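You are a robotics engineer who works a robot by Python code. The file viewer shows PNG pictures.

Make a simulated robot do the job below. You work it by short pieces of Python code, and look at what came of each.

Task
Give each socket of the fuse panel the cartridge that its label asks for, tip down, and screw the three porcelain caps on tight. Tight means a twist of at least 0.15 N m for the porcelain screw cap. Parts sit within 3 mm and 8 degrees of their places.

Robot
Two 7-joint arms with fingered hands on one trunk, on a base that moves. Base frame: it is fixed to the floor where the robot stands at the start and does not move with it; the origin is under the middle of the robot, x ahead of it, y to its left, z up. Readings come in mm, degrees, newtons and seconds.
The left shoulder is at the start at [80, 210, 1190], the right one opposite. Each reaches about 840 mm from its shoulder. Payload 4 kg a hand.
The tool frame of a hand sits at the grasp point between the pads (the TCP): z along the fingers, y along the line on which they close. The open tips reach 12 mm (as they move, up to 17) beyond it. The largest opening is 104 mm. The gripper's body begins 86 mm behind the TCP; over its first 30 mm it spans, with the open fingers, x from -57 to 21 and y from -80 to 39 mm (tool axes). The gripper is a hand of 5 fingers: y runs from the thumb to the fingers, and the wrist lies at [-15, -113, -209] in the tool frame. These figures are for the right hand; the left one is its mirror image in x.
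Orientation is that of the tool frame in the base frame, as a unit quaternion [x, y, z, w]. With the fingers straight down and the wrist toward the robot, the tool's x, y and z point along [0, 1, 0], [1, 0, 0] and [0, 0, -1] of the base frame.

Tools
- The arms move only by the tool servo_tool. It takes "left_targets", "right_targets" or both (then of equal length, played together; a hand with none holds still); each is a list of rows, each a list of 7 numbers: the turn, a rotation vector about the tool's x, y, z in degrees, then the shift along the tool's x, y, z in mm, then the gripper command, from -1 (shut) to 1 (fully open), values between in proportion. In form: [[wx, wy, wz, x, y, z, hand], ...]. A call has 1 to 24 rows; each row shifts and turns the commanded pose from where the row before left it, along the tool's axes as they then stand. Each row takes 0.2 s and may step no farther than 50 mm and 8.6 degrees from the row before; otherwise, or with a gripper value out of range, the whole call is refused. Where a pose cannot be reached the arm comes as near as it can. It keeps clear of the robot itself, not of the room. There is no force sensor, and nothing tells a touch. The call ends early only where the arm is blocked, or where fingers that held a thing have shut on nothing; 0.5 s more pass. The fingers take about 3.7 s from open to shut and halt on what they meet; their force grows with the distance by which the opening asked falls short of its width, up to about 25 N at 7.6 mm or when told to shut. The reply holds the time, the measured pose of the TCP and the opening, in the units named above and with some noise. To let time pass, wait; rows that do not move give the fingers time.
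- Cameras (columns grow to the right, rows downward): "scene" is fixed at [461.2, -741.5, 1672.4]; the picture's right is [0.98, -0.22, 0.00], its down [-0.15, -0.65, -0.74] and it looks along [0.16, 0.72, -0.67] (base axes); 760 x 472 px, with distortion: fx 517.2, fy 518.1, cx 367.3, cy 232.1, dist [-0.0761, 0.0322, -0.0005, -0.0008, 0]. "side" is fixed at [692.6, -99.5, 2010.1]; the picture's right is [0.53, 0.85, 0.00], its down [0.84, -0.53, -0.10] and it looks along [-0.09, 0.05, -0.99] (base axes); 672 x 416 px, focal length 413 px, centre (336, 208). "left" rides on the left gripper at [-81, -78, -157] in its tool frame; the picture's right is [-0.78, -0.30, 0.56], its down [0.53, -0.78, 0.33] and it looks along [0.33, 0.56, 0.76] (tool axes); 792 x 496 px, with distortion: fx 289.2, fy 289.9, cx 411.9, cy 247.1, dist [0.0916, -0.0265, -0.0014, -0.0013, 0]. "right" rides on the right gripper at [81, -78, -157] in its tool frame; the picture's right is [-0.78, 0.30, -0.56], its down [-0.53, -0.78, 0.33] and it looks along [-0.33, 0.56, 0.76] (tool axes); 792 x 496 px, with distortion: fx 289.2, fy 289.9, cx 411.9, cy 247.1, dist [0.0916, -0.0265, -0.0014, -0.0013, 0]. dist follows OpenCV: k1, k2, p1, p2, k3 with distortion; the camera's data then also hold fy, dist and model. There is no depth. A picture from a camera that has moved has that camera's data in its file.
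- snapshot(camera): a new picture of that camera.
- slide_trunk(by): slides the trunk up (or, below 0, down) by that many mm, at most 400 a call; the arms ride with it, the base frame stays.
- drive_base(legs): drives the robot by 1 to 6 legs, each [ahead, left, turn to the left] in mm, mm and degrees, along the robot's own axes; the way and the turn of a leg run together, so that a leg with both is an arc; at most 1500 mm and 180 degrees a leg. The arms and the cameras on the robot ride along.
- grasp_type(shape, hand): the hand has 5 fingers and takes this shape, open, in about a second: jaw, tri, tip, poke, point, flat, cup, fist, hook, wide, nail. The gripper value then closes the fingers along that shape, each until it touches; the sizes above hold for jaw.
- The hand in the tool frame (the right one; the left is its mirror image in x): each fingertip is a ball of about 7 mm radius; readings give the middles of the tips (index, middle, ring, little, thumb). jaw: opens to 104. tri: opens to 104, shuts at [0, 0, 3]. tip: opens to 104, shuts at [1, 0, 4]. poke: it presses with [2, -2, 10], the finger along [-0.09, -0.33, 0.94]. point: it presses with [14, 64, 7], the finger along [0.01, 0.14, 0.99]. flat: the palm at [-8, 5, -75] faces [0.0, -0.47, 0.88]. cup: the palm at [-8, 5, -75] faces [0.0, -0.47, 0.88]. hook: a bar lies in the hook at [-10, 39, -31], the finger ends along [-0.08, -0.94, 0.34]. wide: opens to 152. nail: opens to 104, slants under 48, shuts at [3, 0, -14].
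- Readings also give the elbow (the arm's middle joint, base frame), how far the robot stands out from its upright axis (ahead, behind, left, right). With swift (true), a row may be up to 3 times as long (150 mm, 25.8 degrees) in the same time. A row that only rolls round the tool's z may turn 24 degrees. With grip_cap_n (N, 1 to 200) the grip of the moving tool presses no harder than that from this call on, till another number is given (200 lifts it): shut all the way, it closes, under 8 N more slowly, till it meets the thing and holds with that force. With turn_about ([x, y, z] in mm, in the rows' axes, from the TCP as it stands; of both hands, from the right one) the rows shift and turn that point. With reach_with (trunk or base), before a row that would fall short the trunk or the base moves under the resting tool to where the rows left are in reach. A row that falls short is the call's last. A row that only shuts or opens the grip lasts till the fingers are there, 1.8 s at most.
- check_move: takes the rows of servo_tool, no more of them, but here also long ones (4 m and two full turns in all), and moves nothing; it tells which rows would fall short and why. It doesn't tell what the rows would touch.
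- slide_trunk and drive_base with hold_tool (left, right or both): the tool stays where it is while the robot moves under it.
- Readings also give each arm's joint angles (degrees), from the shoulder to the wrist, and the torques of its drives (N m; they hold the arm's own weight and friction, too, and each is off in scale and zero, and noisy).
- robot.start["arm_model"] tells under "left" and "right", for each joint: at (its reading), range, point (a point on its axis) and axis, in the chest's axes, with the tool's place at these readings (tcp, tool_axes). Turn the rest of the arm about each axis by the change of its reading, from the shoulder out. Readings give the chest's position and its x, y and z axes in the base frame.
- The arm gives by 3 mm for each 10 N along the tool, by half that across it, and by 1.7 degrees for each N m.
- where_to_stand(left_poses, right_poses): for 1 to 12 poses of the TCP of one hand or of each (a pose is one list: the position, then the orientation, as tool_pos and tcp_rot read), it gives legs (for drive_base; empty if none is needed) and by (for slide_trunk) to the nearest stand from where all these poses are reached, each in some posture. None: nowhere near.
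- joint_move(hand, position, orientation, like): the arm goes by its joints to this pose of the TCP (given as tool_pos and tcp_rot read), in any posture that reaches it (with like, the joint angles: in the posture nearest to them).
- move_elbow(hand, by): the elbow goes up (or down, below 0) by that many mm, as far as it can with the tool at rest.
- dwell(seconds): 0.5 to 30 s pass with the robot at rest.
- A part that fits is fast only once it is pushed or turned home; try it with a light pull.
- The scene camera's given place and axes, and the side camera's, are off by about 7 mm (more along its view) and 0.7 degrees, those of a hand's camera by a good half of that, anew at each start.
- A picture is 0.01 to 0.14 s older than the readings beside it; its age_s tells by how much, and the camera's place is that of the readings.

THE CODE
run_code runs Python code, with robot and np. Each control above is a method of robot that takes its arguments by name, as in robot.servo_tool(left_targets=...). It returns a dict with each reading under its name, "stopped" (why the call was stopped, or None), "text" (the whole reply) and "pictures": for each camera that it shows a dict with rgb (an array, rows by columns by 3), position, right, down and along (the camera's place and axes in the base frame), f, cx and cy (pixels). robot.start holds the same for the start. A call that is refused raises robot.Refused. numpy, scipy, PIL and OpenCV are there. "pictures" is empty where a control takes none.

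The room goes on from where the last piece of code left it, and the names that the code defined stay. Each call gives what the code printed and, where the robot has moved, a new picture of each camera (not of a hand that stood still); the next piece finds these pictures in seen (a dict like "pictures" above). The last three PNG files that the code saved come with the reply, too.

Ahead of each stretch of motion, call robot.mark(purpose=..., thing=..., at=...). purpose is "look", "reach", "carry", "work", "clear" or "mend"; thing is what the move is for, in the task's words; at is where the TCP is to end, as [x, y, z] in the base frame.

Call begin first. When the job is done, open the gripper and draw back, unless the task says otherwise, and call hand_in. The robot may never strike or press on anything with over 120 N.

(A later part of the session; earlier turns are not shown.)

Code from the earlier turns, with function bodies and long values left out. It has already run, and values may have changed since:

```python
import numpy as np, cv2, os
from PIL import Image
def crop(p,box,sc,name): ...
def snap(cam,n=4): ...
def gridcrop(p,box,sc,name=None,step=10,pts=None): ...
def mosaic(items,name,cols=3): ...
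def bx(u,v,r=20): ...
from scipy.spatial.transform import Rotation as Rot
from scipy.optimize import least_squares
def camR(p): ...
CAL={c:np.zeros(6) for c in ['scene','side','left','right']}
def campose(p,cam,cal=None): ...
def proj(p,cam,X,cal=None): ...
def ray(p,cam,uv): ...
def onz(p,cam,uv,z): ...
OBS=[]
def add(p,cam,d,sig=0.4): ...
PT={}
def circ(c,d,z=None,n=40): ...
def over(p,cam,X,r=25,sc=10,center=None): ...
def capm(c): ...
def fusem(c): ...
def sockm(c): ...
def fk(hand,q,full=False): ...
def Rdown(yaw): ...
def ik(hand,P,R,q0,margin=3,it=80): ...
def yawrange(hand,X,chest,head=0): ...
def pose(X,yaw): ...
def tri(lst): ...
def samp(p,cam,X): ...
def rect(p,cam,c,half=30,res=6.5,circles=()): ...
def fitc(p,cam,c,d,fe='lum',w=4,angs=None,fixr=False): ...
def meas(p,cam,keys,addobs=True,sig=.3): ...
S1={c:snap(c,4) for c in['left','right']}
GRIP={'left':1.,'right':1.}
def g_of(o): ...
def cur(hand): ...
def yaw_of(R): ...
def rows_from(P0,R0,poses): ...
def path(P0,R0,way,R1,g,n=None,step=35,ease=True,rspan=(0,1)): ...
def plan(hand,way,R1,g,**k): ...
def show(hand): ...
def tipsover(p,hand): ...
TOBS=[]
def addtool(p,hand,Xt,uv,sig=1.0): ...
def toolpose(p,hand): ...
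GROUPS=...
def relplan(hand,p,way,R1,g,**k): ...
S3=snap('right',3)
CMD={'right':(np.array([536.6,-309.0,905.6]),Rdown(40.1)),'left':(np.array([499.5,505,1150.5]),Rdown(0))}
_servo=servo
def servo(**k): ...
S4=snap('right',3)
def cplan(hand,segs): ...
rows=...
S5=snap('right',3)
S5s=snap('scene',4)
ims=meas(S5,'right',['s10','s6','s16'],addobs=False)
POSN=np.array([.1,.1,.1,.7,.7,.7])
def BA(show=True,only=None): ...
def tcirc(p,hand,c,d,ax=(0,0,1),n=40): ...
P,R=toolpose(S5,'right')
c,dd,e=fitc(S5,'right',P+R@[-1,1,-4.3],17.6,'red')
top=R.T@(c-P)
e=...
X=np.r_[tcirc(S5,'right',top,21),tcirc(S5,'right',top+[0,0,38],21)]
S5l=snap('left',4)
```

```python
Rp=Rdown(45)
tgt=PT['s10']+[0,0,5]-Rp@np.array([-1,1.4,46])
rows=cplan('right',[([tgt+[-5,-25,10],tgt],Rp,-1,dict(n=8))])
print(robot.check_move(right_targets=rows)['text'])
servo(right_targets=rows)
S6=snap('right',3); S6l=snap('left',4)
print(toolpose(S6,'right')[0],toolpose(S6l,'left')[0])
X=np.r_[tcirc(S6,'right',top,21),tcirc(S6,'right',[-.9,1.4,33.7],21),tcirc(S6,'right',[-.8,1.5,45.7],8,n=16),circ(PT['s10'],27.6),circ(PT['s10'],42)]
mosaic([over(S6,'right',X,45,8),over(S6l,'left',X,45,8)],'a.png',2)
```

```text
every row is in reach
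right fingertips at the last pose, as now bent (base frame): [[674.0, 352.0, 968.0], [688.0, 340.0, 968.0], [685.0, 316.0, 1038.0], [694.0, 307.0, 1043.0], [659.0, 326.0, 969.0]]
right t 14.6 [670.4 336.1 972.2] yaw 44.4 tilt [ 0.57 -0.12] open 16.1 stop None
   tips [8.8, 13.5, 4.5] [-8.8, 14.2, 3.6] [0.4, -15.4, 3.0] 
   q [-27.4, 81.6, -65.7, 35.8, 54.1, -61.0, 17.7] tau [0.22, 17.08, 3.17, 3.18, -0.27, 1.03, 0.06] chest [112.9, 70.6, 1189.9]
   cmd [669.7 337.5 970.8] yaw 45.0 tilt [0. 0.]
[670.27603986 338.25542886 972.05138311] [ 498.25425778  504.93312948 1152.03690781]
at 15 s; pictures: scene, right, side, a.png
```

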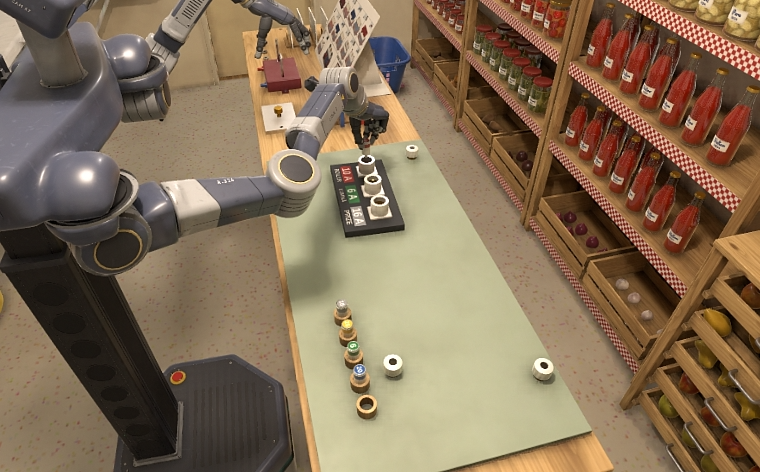

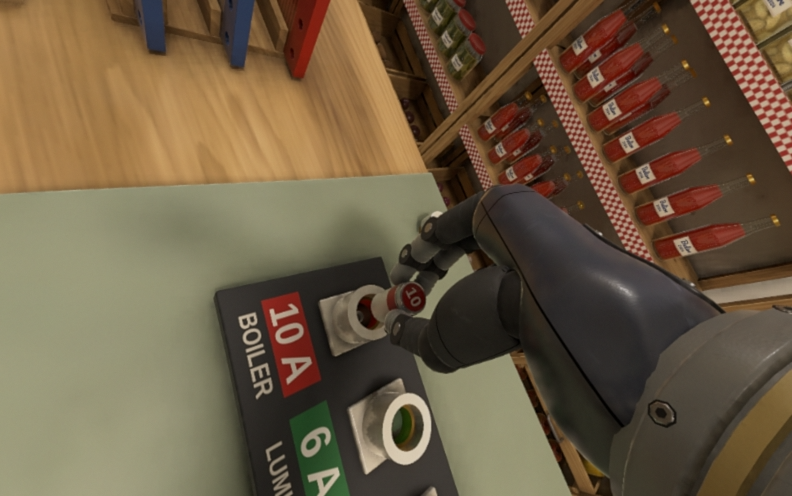

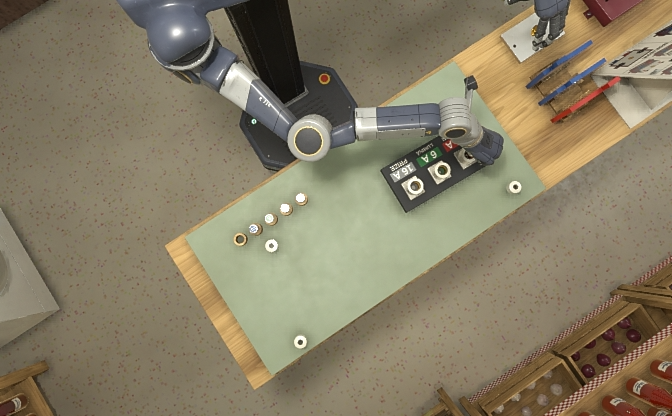

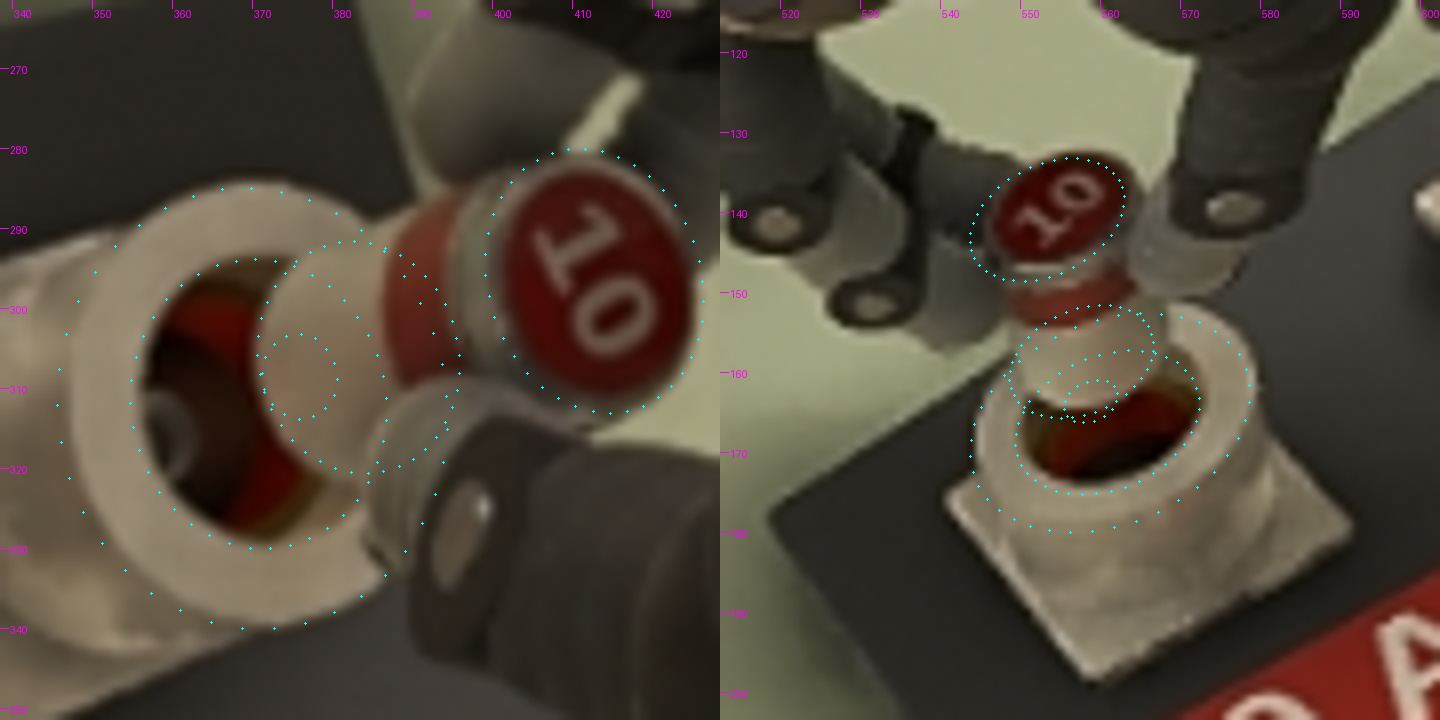

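```python
def near_angs(p,cam,c,half=80):
    t=campose(p,cam)[1]; a0=np.degrees(np.arctan2(t[1]-c[1],t[0]-c[0])); return np.arange(a0-half,a0+half+1,4)
def anchored(p,cam,key,half=85,verbose=True):
    c0=PT[key]; an=near_angs(p,cam,c0,half)
    c1,d1,e1=fitc(p,cam,c0,27.6,'lum',w=3,angs=an,fixr=True)
    c2,d2,e2=fitc(p,cam,c0,41.3,'dark',w=3,angs=an,fixr=True)
    if verbose: print(cam,'rim shift in/out',(c1-c0)[:2].round(2),(c2-c0)[:2].round(2),round(e1,2),round(e2,2))
    q=dict(p); q['position']=p['position']-((c1+c2)/2-c0); return q
def fuse_meas(pr,pl,key,col,guess_top):
    a=anchored(pr,'right',key); b=anchored(pl,'left',key)
    P,R=toolpose(a,'right'); g=P+R@guess_top; out=[]
    for nm,gg in(('top',g),('bot',g+R[:,2]*38)):
        l=[]
        for p,cam in((a,'right'),(b,'left')):
            if nm=='top': c,d,e=fitc(p,cam,gg,17.7,col,w=3)
            else: c,d,e=fitc(p,cam,gg,21,'dark',w=3,angs=near_angs(p,cam,gg,55),fixr=True)
            print('  ',nm,cam,(c-PT[key]).round(1),round(d,1),round(e,2)); l.append((p,cam,proj(p,cam,c)[0]))
        X=tri(l); print(nm,'rel socket',(X-PT[key]).round(1),'in tool',(R.T@(X-P)).round(1)); out.append(X)
    return out,a,b
o,a,b=fuse_meas(S6,S6l,'s10','red',top)
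meas(S6,'right',['s6']);
```

```text
right rim shift in/out [1.08 0.19] [0.75 0.19] 0.06 0.1
left rim shift in/out [ 1.34 -1.57] [ 0.91 -1.73] 0.1 0.12
   top right [-0.3 -0.4 56.6] 17.7 0.08
   top left [ 0.1 -0.7 56.6] 18.0 0.1
top rel socket [-1.1 -0.3 57.9] in tool [-1.1  0.3 -5.6]
   bot right [-0.7  0.  18.6] 21.0 0.01
   bot left [-0.4 -0.1 18.6] 21.0 0.1
bot rel socket [-1.2  0.1 19.5] in tool [-0.5  0.3 32.7]
right s6 [669.8 253.3 919.8] d 27.7 err 0.01 shift [1.1 0.6]
at 15 s; pictures: none, as the robot has not moved
```

```python
def rel(hand,d,g=None,n=None,R1=None,**k):
    P,R=CMD[hand]; return cplan(hand,[([P+np.array(d,float)],R if R1 is None else R1,GRIP[hand] if g is None else g,dict(n=n,**k))])
servo(right_targets=rel('right',[0.8,0,-29],n=4))
S7=snap('right',3); S7l=snap('left',4)
def top_meas(pr,pl,key,col,guess_top,d0=17.7,half=70):
    a=anchored(pr,'right',key,half); b=anchored(pl,'left',key,half)
    P,R=toolpose(a,'right'); g=P+R@guess_top; l=[]
    for p,cam in((a,'right'),(b,'left')):
        c,d,e=fitc(p,cam,g,d0,col,w=3); print('  ',cam,(c-PT[key]).round(1),round(d,1),round(e,2)); l.append((p,cam,proj(p,cam,c)[0]))
    X=tri(l); print('top rel socket',(X-PT[key]).round(1),'in tool',(R.T@(X-P)).round(1))
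    M=np.r_[circ(X,d0),circ(PT[key],27.6),circ(PT[key],41.3)]
    mosaic([over(a,'right',M,45,8),over(b,'left',M,45,8)],'a.png',2)
    return X
top=np.array([-1.1,.3,-5.6])
X=top_meas(S7,S7l,'s10','red',top)
```

```text
right t 16.2 [672.4 337.9 944.1] yaw 44.8 tilt [ 0.47 -0.07] open 15.9 stop None
   tips [8.8, 13.5, 4.5] [-8.8, 14.2, 3.6] [0.4, -15.4, 3.0] 
   q [-28.1, 79.0, -65.6, 33.9, 53.4, -57.8, 16.3] tau [0.06, 17.14, 3.08, 3.74, -0.33, 0.81, 0.15] chest [112.9, 70.9, 1189.9]
   cmd [670.5 337.5 941.8] yaw 45.0 tilt [0. 0.]
right rim shift in/out [0.32 0.26] [0.09 0.35] 0.08 0.12
left rim shift in/out [ 1.01 -0.84] [-0.51  1.45] 0.17 0.2
   right [ 0.8  0.2 29.1] 17.4 0.08
   left [ 1.9 -1.1 29.1] 17.6 0.1
top rel socket [-1.8  0.2 33.4] in tool [ 0.9 -1.6 -9.9]
at 16 s; pictures: scene, right, side, a.png
```

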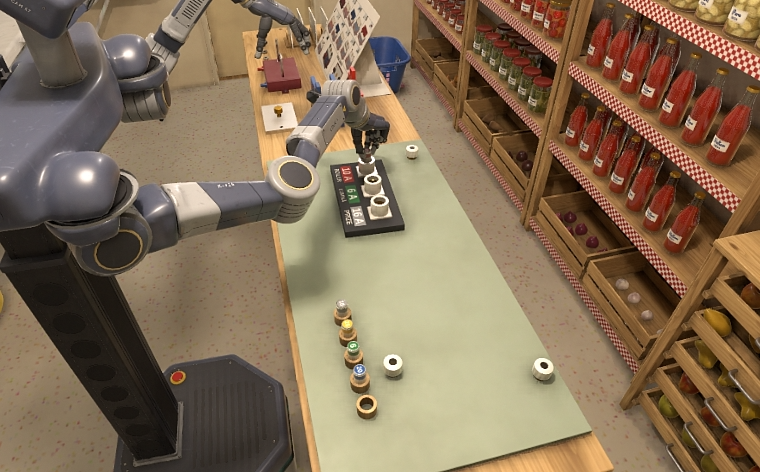

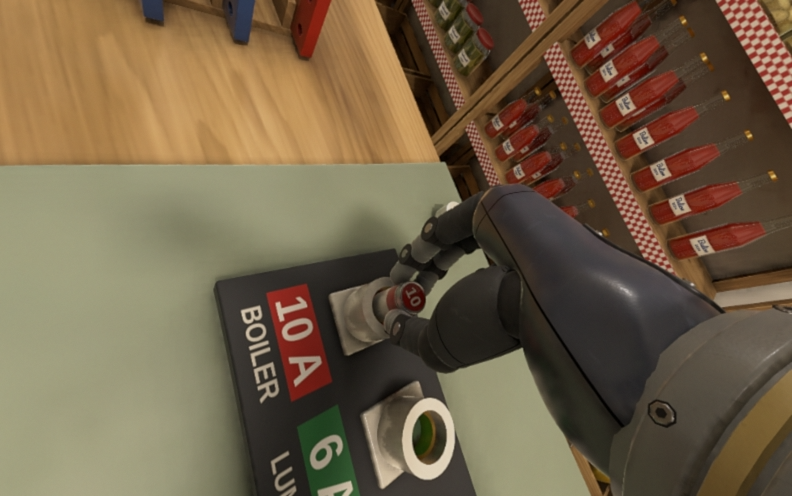

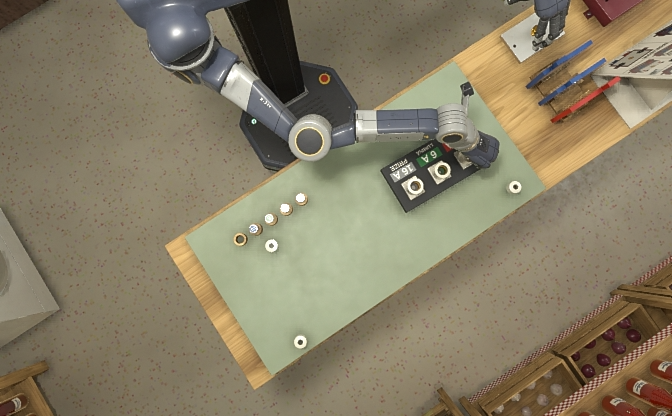

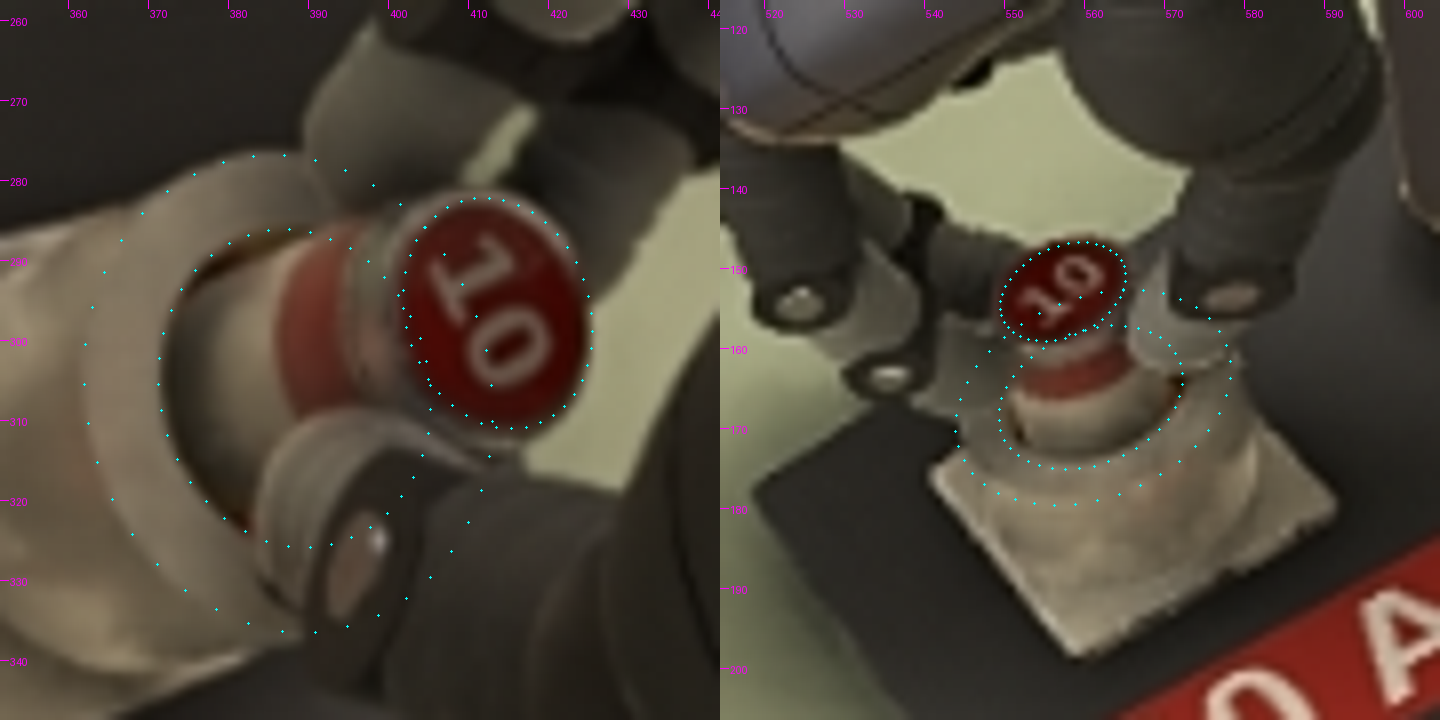

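```python
servo(right_targets=rel('right',[-0.5,-0.1,-11.5],n=3))
S8=snap('right',3); S8l=snap('left',4)
def anchored(p,cam,key,half=85,verbose=True):
    c0=PT[key]; an=near_angs(p,cam,c0,half)
    c1,d1,e1=fitc(p,cam,c0,27.5,'lum',w=3,angs=an,fixr=True)
    c2,d2,e2=fitc(p,cam,c1,41.0,'dark',w=1.5,angs=an,fixr=True)
    if verbose: print(cam,'rim shift in/out',(c1-c0)[:2].round(2),(c2-c0)[:2].round(2),round(e1,2),round(e2,2))
    if np.linalg.norm(c1-c2)>.8: c2=c1
    q=dict(p); q['position']=p['position']-((c1+c2)/2-c0); return q
X=top_meas(S8,S8l,'s10','red',top)
```

```text
right t 17.0 [671.1 337.2 932.6] yaw 44.8 tilt [ 0.47 -0.07] open 15.9 stop None
   tips [8.8, 13.5, 4.5] [-8.8, 14.2, 3.6] [0.4, -15.4, 3.0] 
   q [-27.9, 77.8, -65.7, 34.2, 52.8, -56.8, 16.5] tau [0.32, 15.57, 3.02, 3.16, -0.35, 0.75, 0.11] chest [112.8, 70.8, 1189.9]
   cmd [670.  337.4 930.3] yaw 45.0 tilt [0. 0.]
right rim shift in/out [0.67 1.17] [0.47 1.73] 0.01 0.15
left rim shift in/out [ 1.14 -0.83] [3.6  2.64] 0.19 0.13
   right [ 0.7 -1.3 18.7] 17.4 0.08
   left [ 0.9 -1.5 18.7] 17.9 0.09
top rel socket [ 0.6 -1.3 19. ] in tool [-0.9  0.2 -5.9]
at 17 s; pictures: scene, right, side, a.png
```

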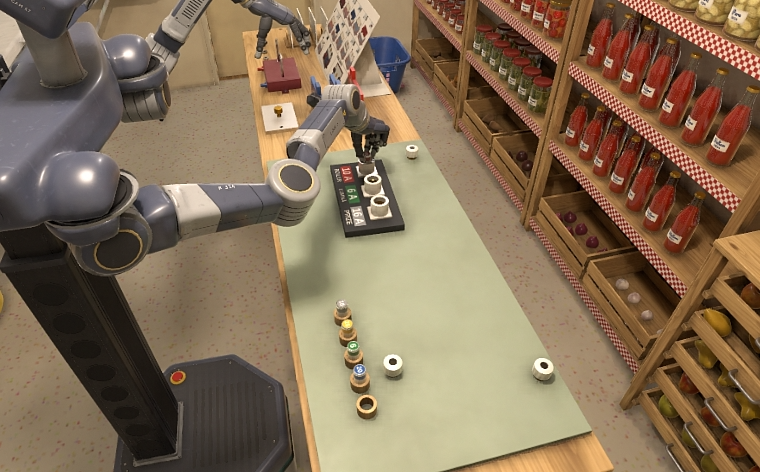

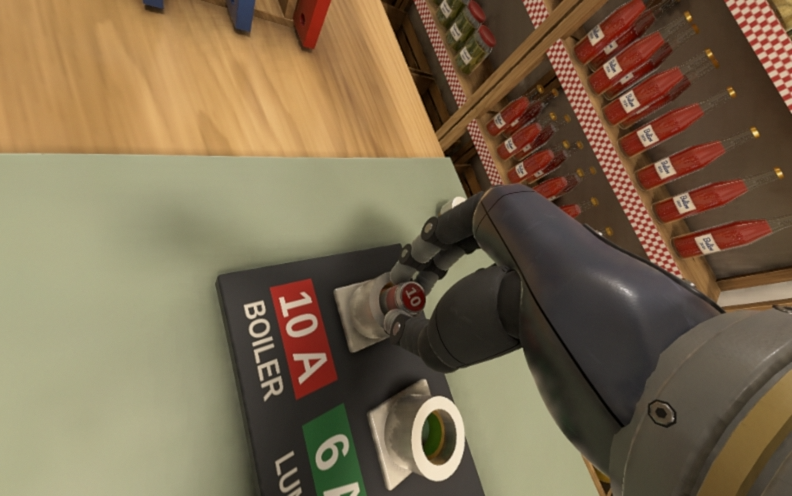

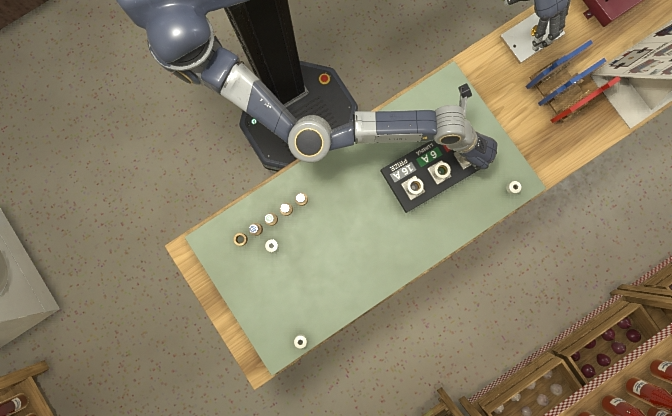

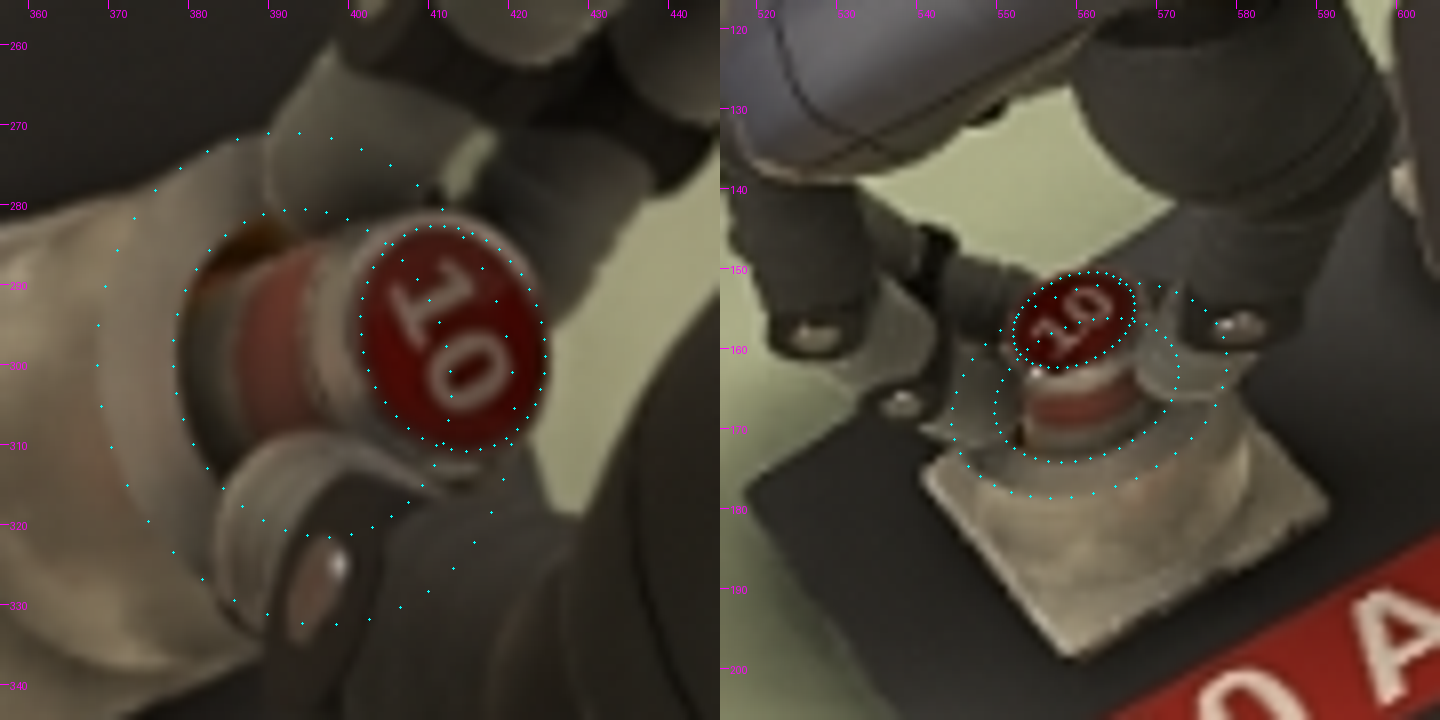

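```python
servo(right_targets=rel('right',[-0.3,0.9,-2],n=1))
robot.mark(purpose='clear',thing='10 A cartridge',at=[670,338,965])
servo(right_targets=[[0,0,0,0,0,0,g_of(38)]]+rel('right',[0,0,35],g=g_of(38),n=2))
S9=snap('right',3); S9l=snap('left',4)
P,R=toolpose(S9,'right')
X=top_meas(S9,S9l,'s10','red',R.T@(PT['s10']+[0,0,15]-P))
```

```text
right t 17.7 [671.9 337.8 932.1] yaw 44.8 tilt [ 0.47 -0.07] open 16.8 stop None
   tips [9.8, 11.4, 4.2] [-8.8, 13.3, 3.2] [-1.0, -16.5, 2.4] 
   q [-28.3, 77.8, -65.6, 33.5, 52.7, -56.5, 16.4] tau [-1.0, 14.73, 2.31, 2.46, -0.05, 0.53, -0.01] chest [114.4, 71.5, 1190.6]
   cmd [669.7 338.3 928.3] yaw 45.0 tilt [0. 0.]
right t 19.6 [670.6 337.4 965.9] yaw 44.8 tilt [ 0.47 -0.07] open 40.1 stop None
   tips [8.3, 25.9, 4.1] [-8.7, 25.8, 3.2] [0.7, -28.5, 3.1] 
   q [-27.5, 81.3, -66.5, 35.4, 55.0, -60.0, 17.0] tau [-0.87, 17.2, 3.59, 3.07, -0.36, 0.83, 0.06] chest [113.8, 69.9, 1190.2]
   cmd [669.7 338.3 963.3] yaw 45.0 tilt [0. 0.]
right rim shift in/out [ 1.34 -0.08] [ 1.06 -0.14] 0.08 0.09
left rim shift in/out [ 0.98 -0.85] [ 0.49 -0.74] 0.14 0.11
   right [ 2.5 -0.2 15. ] 17.9 0.03
   left [ 3.1 -1.4 15. ] 18.0 0.09
top rel socket [-0.8 -0.1 20.5] in tool [-1.3  0.7 25.5]
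at 20 s; pictures: scene, right, side, a.png
```

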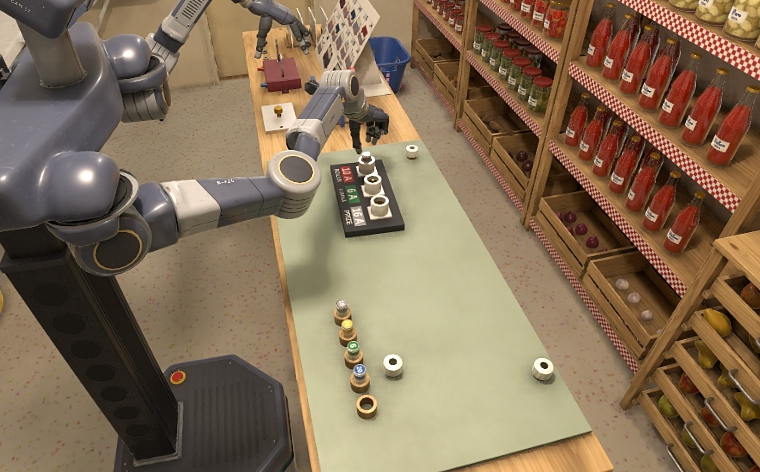

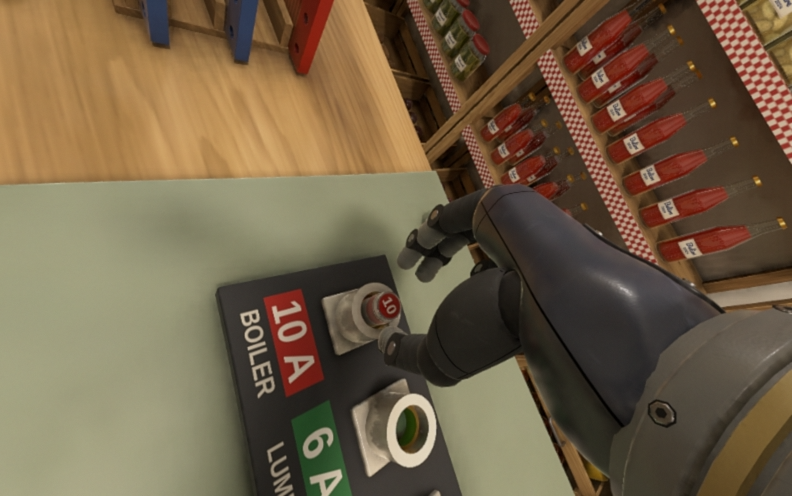

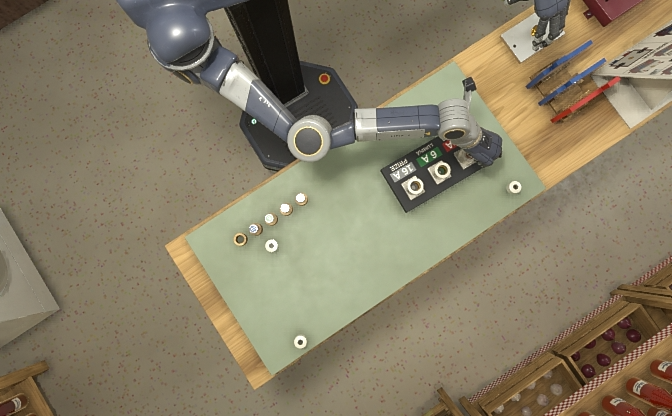

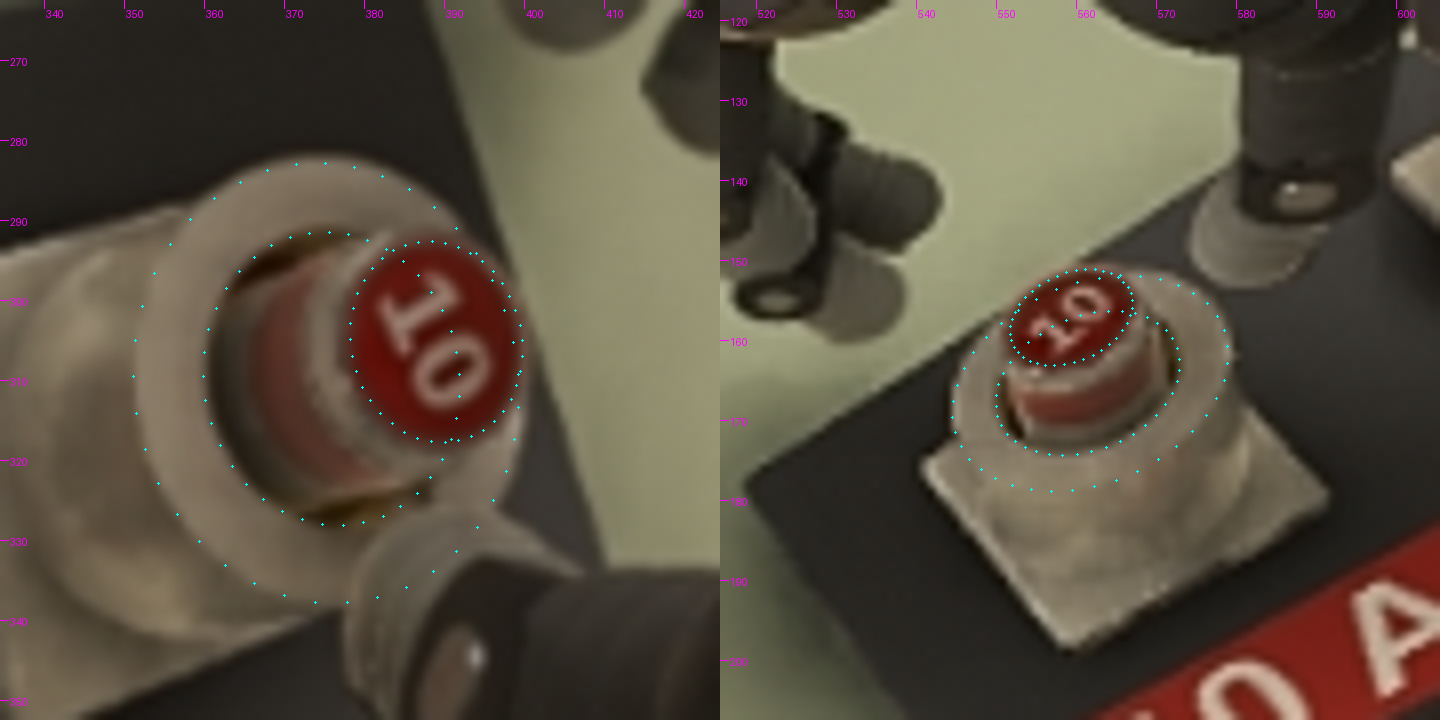

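```python
def bright(p,g=2.2):
    q=dict(p); q['rgb']=(255*(p['rgb']/255.)**(1/g)).astype(np.uint8); return q
a6=anchored(S6,'right','s10'); c=PT['s10']
ax=np.array([[c[0],c[1],z] for z in (880,885,890,895,900)])
a1=anchored(S1['left'],'left','s10'); a9=anchored(S9,'right','s6'); c6=PT['s6']; ax6=np.array([[c6[0],c6[1],z] for z in (880,885,890,895,900)])
mosaic([over(bright(a6),'right',ax,22,14),over(bright(a1,1.5),'left',ax,22,14),over(bright(a9),'right',ax6,30,10)],'a.png')
print(tri([(anchored(S9,'right','s10'),'right',(333.5,356)),(anchored(S9l,'left','s10'),'left',(591.8,179.7))]))
gridcrop(S9,(310,270,410,370),8,'b.png')
```

```text
right rim shift in/out [1.01 0.2 ] [0.61 0.1 ] 0.08 0.09
left rim shift in/out [-0.33 -0.69] [-0.82 -0.48] 0.18 0.17
right rim shift in/out [1.42 0.23] [1.09 0.58] 0.07 0.09
right rim shift in/out [ 1.35 -0.03] [1.03 0.04] 0.09 0.09
left rim shift in/out [ 0.96 -0.91] [ 0.6  -1.21] 0.16 0.14
[637.20739614 319.16778474 902.48752321]
at 20 s; pictures: a.png, b.png
```

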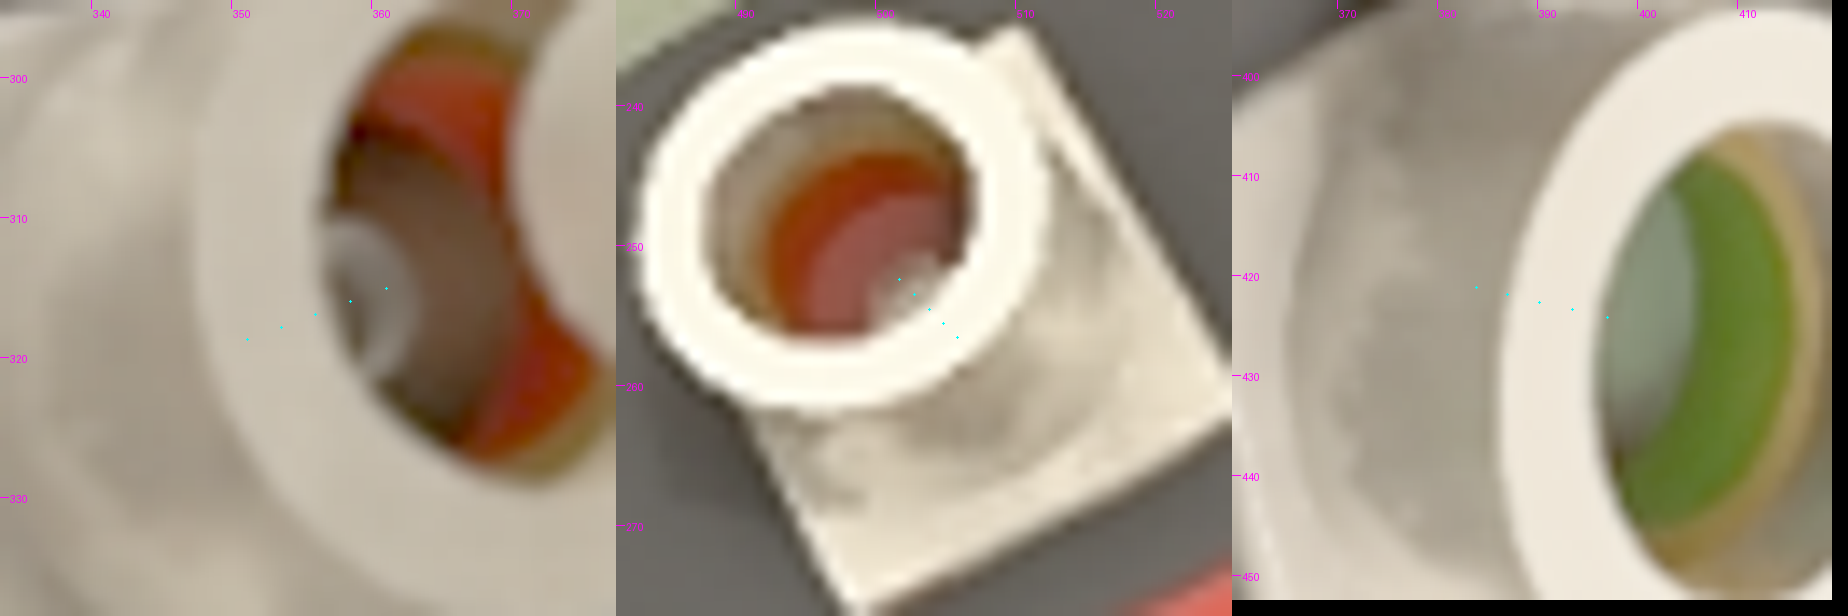

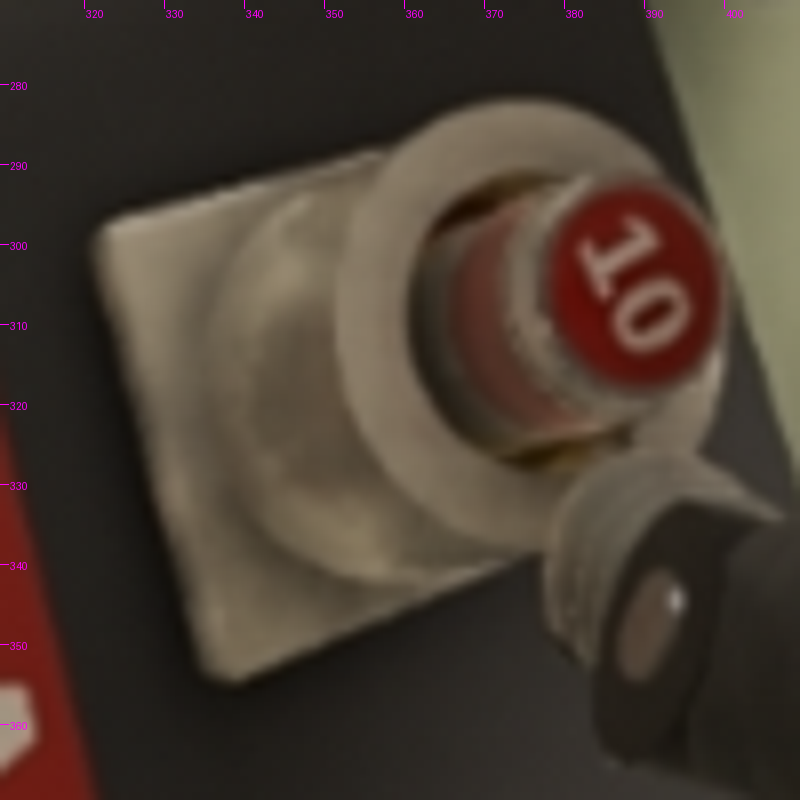

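```python
Rg=Rdown(20)
tgt=PT['f6']+[0,0,22]-Rg@np.array([-.5,.6,0])
P,R=CMD['right']
rows=cplan('right',[([P+[-10,-40,12],tgt+[8,35,28],tgt],Rg,g_of(38),dict(n=17))])
print(robot.check_move(right_targets=rows)['text'])
robot.mark(purpose='reach',thing='6 A cartridge',at=[531,-208,907])
servo(right_targets=rows)
S10=snap('right',3); S10s=snap('scene',6)
ims=meas(S10,'right',['f20','f6','f25','cA']); print(toolpose(S10,'right')[0])
c=PT['f10']
M=np.r_[circ(c,34,885),circ(c,23,885),circ(c,23,862)]
c=PT['s10']; M2=np.r_[circ(c,41),circ(c,21,c[2]+19)]
mosaic([over(bright(S10,1.5),'right',M,35,8),over(S10s,'scene',M2,14,20)],'a.png',2)
```

```text
every row is in reach
right fingertips at the last pose, as now bent (base frame): [[552.0, -191.0, 931.0], [558.0, -208.0, 931.0], [532.0, -234.0, 991.0], [535.0, -246.0, 997.0], [504.0, -218.0, 932.0]]
right t 23.5 [ 529.5 -207.1  934.6] yaw 19.8 tilt [0.57 0.02] open 40.3 stop None
   tips [8.3, 25.9, 4.1] [-8.7, 25.8, 3.2] [0.7, -28.5, 3.1] 
   q [86.7, 52.5, -78.6, 120.0, 58.4, -78.6, 2.1] tau [-0.62, 8.05, 4.3, 3.35, -0.17, 0.84, 0.1] chest [113.5, 68.8, 1189.7]
   cmd [ 530.5 -208.2  934.1] yaw 20.0 tilt [0. 0.]
right f20 [ 532.3 -257.7  912.1] d 18.6 err 0.37 shift [-0.4  0.7]
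right f6 [ 531.8 -209.2  912.1] d 17.2 err 0.07 shift [ 0.5 -0.8]
right f25 [ 530.6 -159.5  912.1] d 17.7 err 0.09 shift [ 0.6 -1.2]
right cA [ 595.6 -244.5  893. ] d 14.0 err 0.03 shift [ 0.5 -0.9]
[ 529.23698072 -207.3715819   935.80019675]
at 24 s; pictures: scene, right, side, a.png
```

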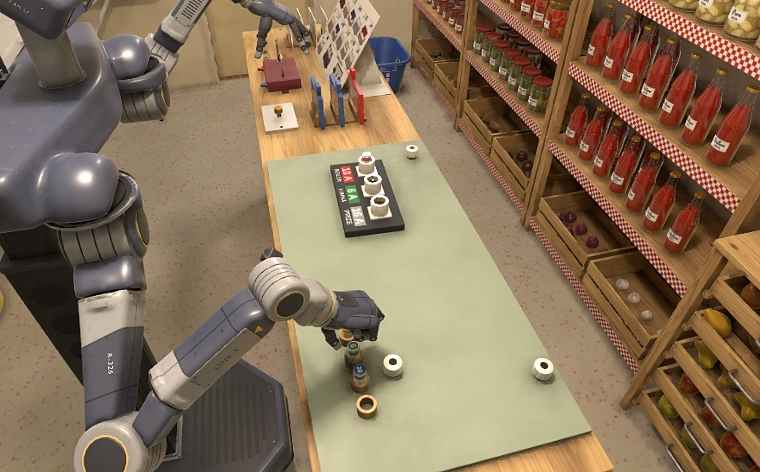

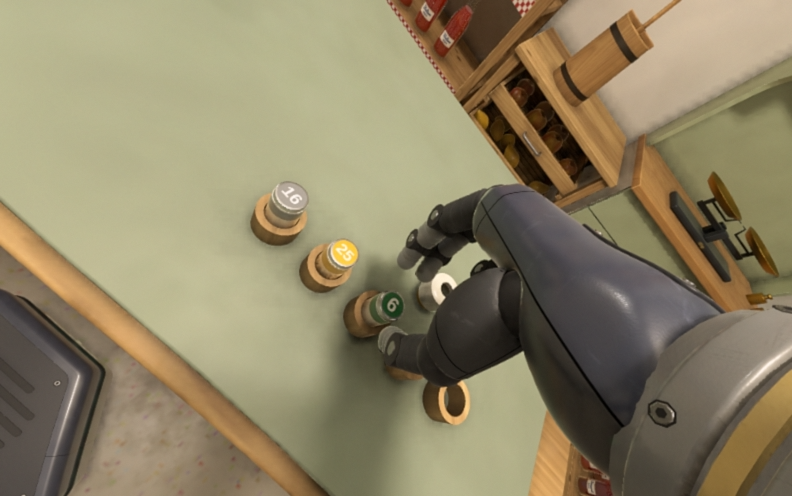

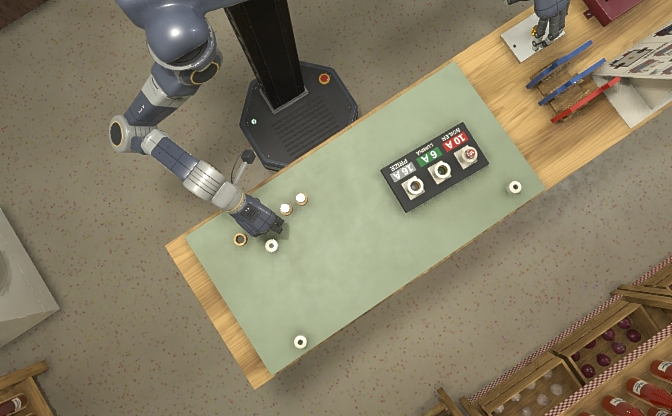

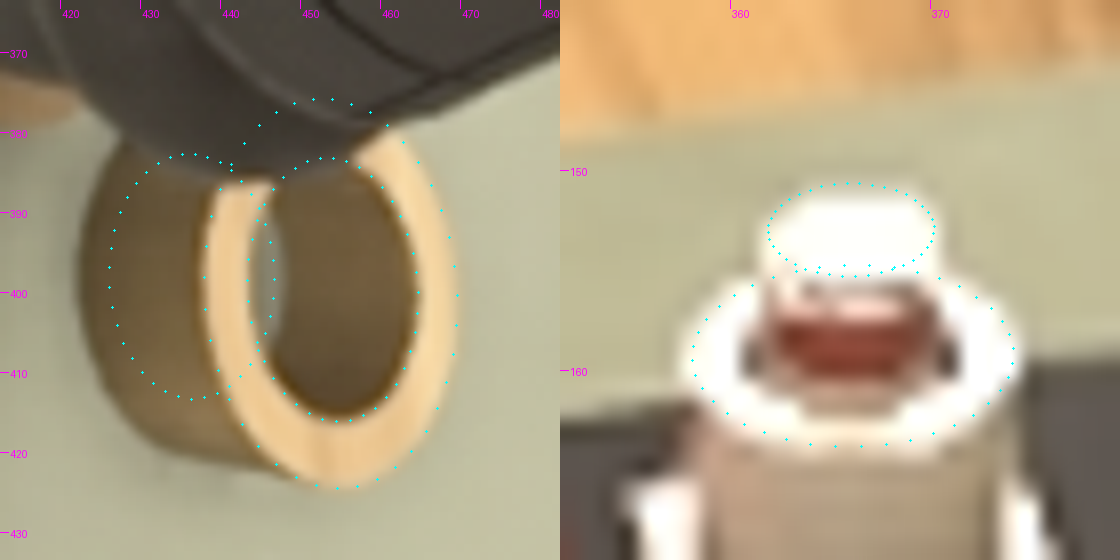

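```python
OBS[:]=[o for o in OBS if not(o[0] is S10 and o[2]=='f20')]
c,_,_=fitc(S10,'right',PT['f6'],17.6,'green')
P,R=toolpose(S10,'right')
want=c-Rg@np.array([-.5,.6,-5])
d=0.5*(want-P)+0.5*(want-CMD['right'][0]); print(d)
servo(right_targets=rel('right',d,n=3))
S11=snap('right',2); P,R=toolpose(S11,'right'); c,dd,e=fitc(S11,'right',PT['f6'],17.6,'green'); off=R.T@(c-P); print(P,c,'in tool',off)
if np.hypot(off[0]+.5,off[1]-.6)<2.2:
    servo(right_targets=[[0,0,0,0,0,0,-1]],grip_cap_n=10)
    S12=snap('right',3); P,R=toolpose(S12,'right'); c,dd,e=fitc(S12,'right',PT['f6'],17.6,'green'); top=R.T@(c-P); print(P,c,dd,e,'in tool',top)
    gridcrop(S12,(330,220,480,360),6,'b.png')
```

```text
[  1.18441271  -1.18728755 -27.8356175 ]
right t 25.1 [ 530.9 -210.1  908.6] yaw 19.8 tilt [0.48 0.08] open 40.3 stop None
   tips [8.3, 25.9, 4.1] [-8.7, 25.8, 3.2] [0.7, -28.5, 3.1] 
   q [89.7, 49.6, -84.0, 118.1, 55.2, -74.5, -0.8] tau [-0.72, 6.81, 4.01, 3.97, -0.08, 0.99, 0.11] chest [113.3, 68.7, 1189.2]
   cmd [ 531.7 -209.4  906.3] yaw 20.0 tilt [0. 0.]
[ 529.88263148 -209.71873458  908.15023294] [ 530.55136261 -208.83831754  912.12896175] in tool [ 0.59584466  0.96877726 -3.96976803]
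right t 27.2 [ 530.8 -210.1  908.8] yaw 19.8 tilt [0.57 0.02] open 14.5 stop None
   tips [8.9, 11.9, 4.6] [-9.3, 11.9, 4.1] [-0.8, -17.7, 2.6] 
   q [89.7, 49.6, -84.0, 118.1, 55.2, -74.6, -0.8] tau [-0.65, 7.34, 4.13, 3.72, -0.04, 0.79, 0.12] chest [113.2, 68.8, 1189.3]
   cmd [ 531.7 -209.4  906.3] yaw 20.0 tilt [0. 0.]
[ 529.80103184 -209.61777209  908.36200776] [ 528.30202994 -210.25465985  912.12896175] 17.82479024824869 0.10250276243833358 in tool [-0.08965943 -1.58792354 -3.78325721]
at 27 s; pictures: scene, right, side, b.png
```

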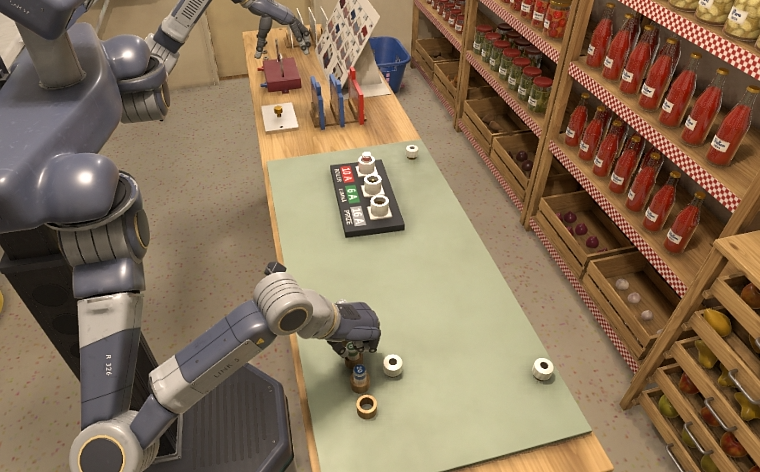

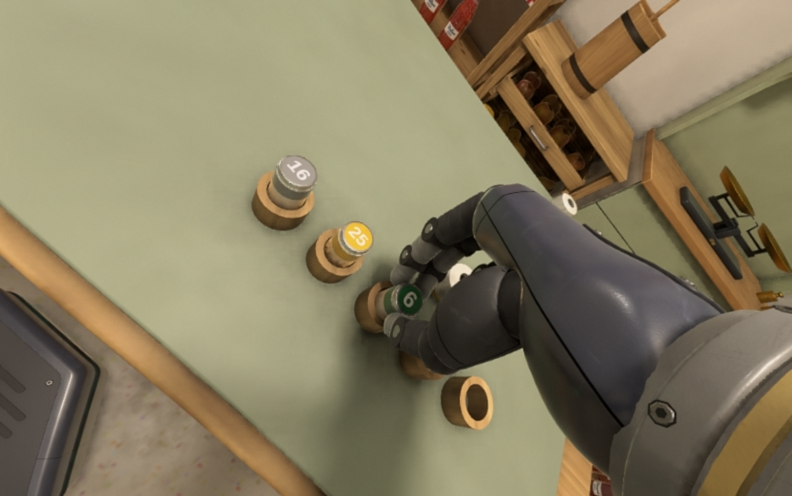

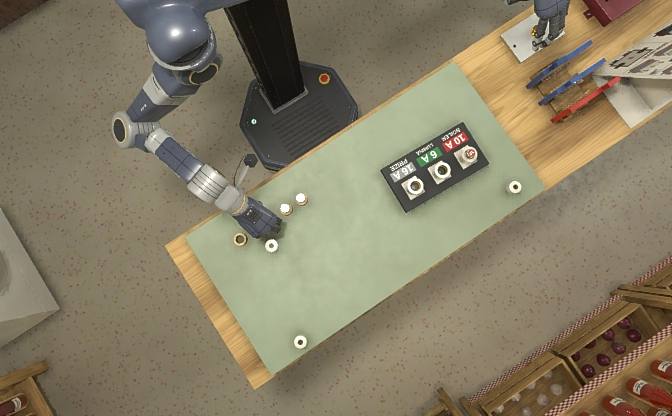

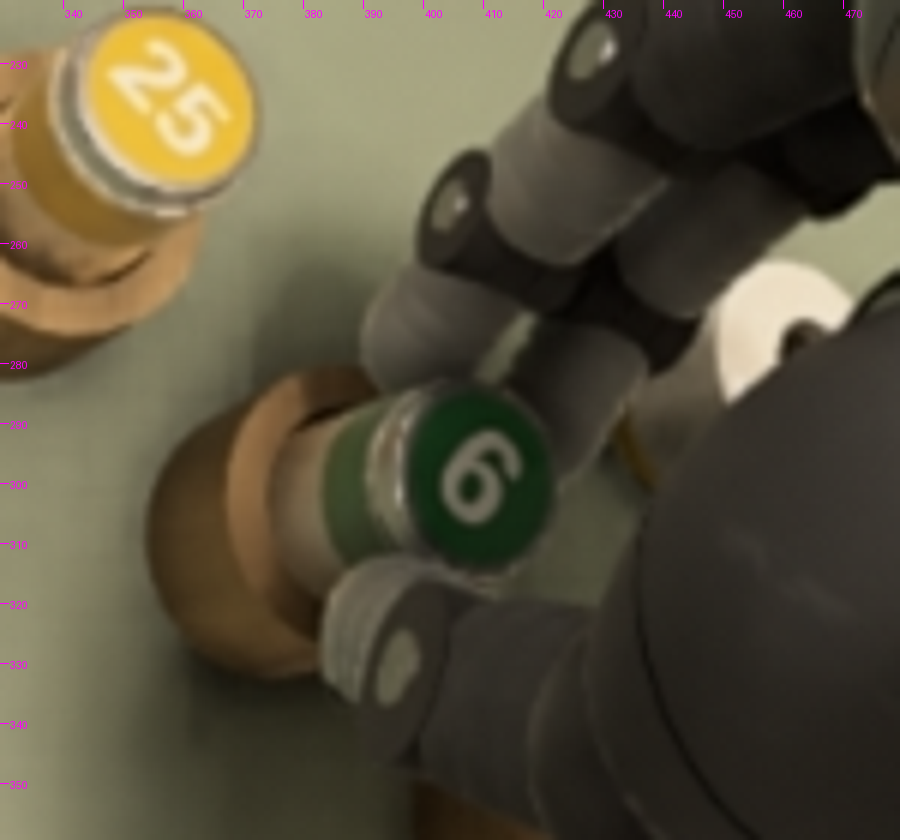

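```python
P,R=CMD['right']; u=R@np.array([0,-.04,-1]); Rp=Rdown(40)
tgt=PT['s6']+[0.6,0,6]-Rp@np.array([0,1.2,46])
rows=cplan('right',[([P+u*8],R,-1,dict(n=1)),([P+u*22],R,-1,dict(n=1)),([P+u*44],R,-1,dict(n=1)),([P+[0,3,68]],R,-1,dict(n=1)),([P+[8,25,84],tgt+[-8,-28,14],tgt],Rp,-1,dict(n=14))])
print(robot.check_move(right_targets=rows)['text'])
robot.mark(purpose='carry',thing='6 A cartridge',at=[669,253,934])
servo(right_targets=rows)
S13=snap('right',3); S13l=snap('left',4); S13s=snap('scene',6)
o,a,b=fuse_meas(S13,S13l,'s6','green',top)
ax=(o[1]-o[0])/np.linalg.norm(o[1]-o[0]); print(np.degrees(ax[:2]))
X=np.r_[circ(o[0],17.7),circ(o[1],21),circ(o[0]+ax*50,6,n=12),circ(PT['s6'],27.6),circ(PT['s6'],41)]
mosaic([over(bright(a,1.5),'right',X,40,7),over(bright(b,1.5),'left',X,40,7),over(S13s,'scene',X,20,14)],'a.png',3)
```

```text
every row is in reach
right fingertips at the last pose, as now bent (base frame): [[674.0, 265.0, 969.0], [685.0, 252.0, 969.0], [681.0, 227.0, 1034.0], [687.0, 218.0, 1040.0], [656.0, 239.0, 970.0]]
right t 31.3 [671.1 250.5 973.9] yaw 39.6 tilt [ 0.46 -0.09] open 14.8 stop None
   tips [8.9, 11.9, 4.6] [-9.3, 11.9, 4.1] [-0.8, -17.7, 2.6] 
   q [-10.1, 78.3, -69.5, 59.2, 52.3, -67.3, 27.2] tau [0.08, 15.05, 4.31, 3.1, -0.51, 0.95, 0.14] chest [113.7, 71.6, 1188.7]
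   cmd [668.5 251.9 971.8] yaw 40.0 tilt [0. 0.]
right rim shift in/out [ 1.75 -0.49] [ 1.28 -0.44] 0.07 0.09
left rim shift in/out [ 1.21 -0.58] [ 0.6 -0.2] 0.1 0.13
   top right [ 1.2 -1.1 57.5] 17.6 0.09
   top left [ 1.7 -1.7 57.5] 17.7 0.19
top rel socket [ 0.4 -1.  58.8] in tool [ 0.5 -1.7 -5.1]
   bot right [ 1.9 -0.2 19.5] 21.0 0.01
   bot left [ 2.5 -1.  19.5] 21.0 0.07
bot rel socket [ 0.9 -0.  21.5] in tool [ 1.2 -1.  32.1]
[0.6462753  1.42747709]
at 31 s; pictures: scene, right, side, a.png
```

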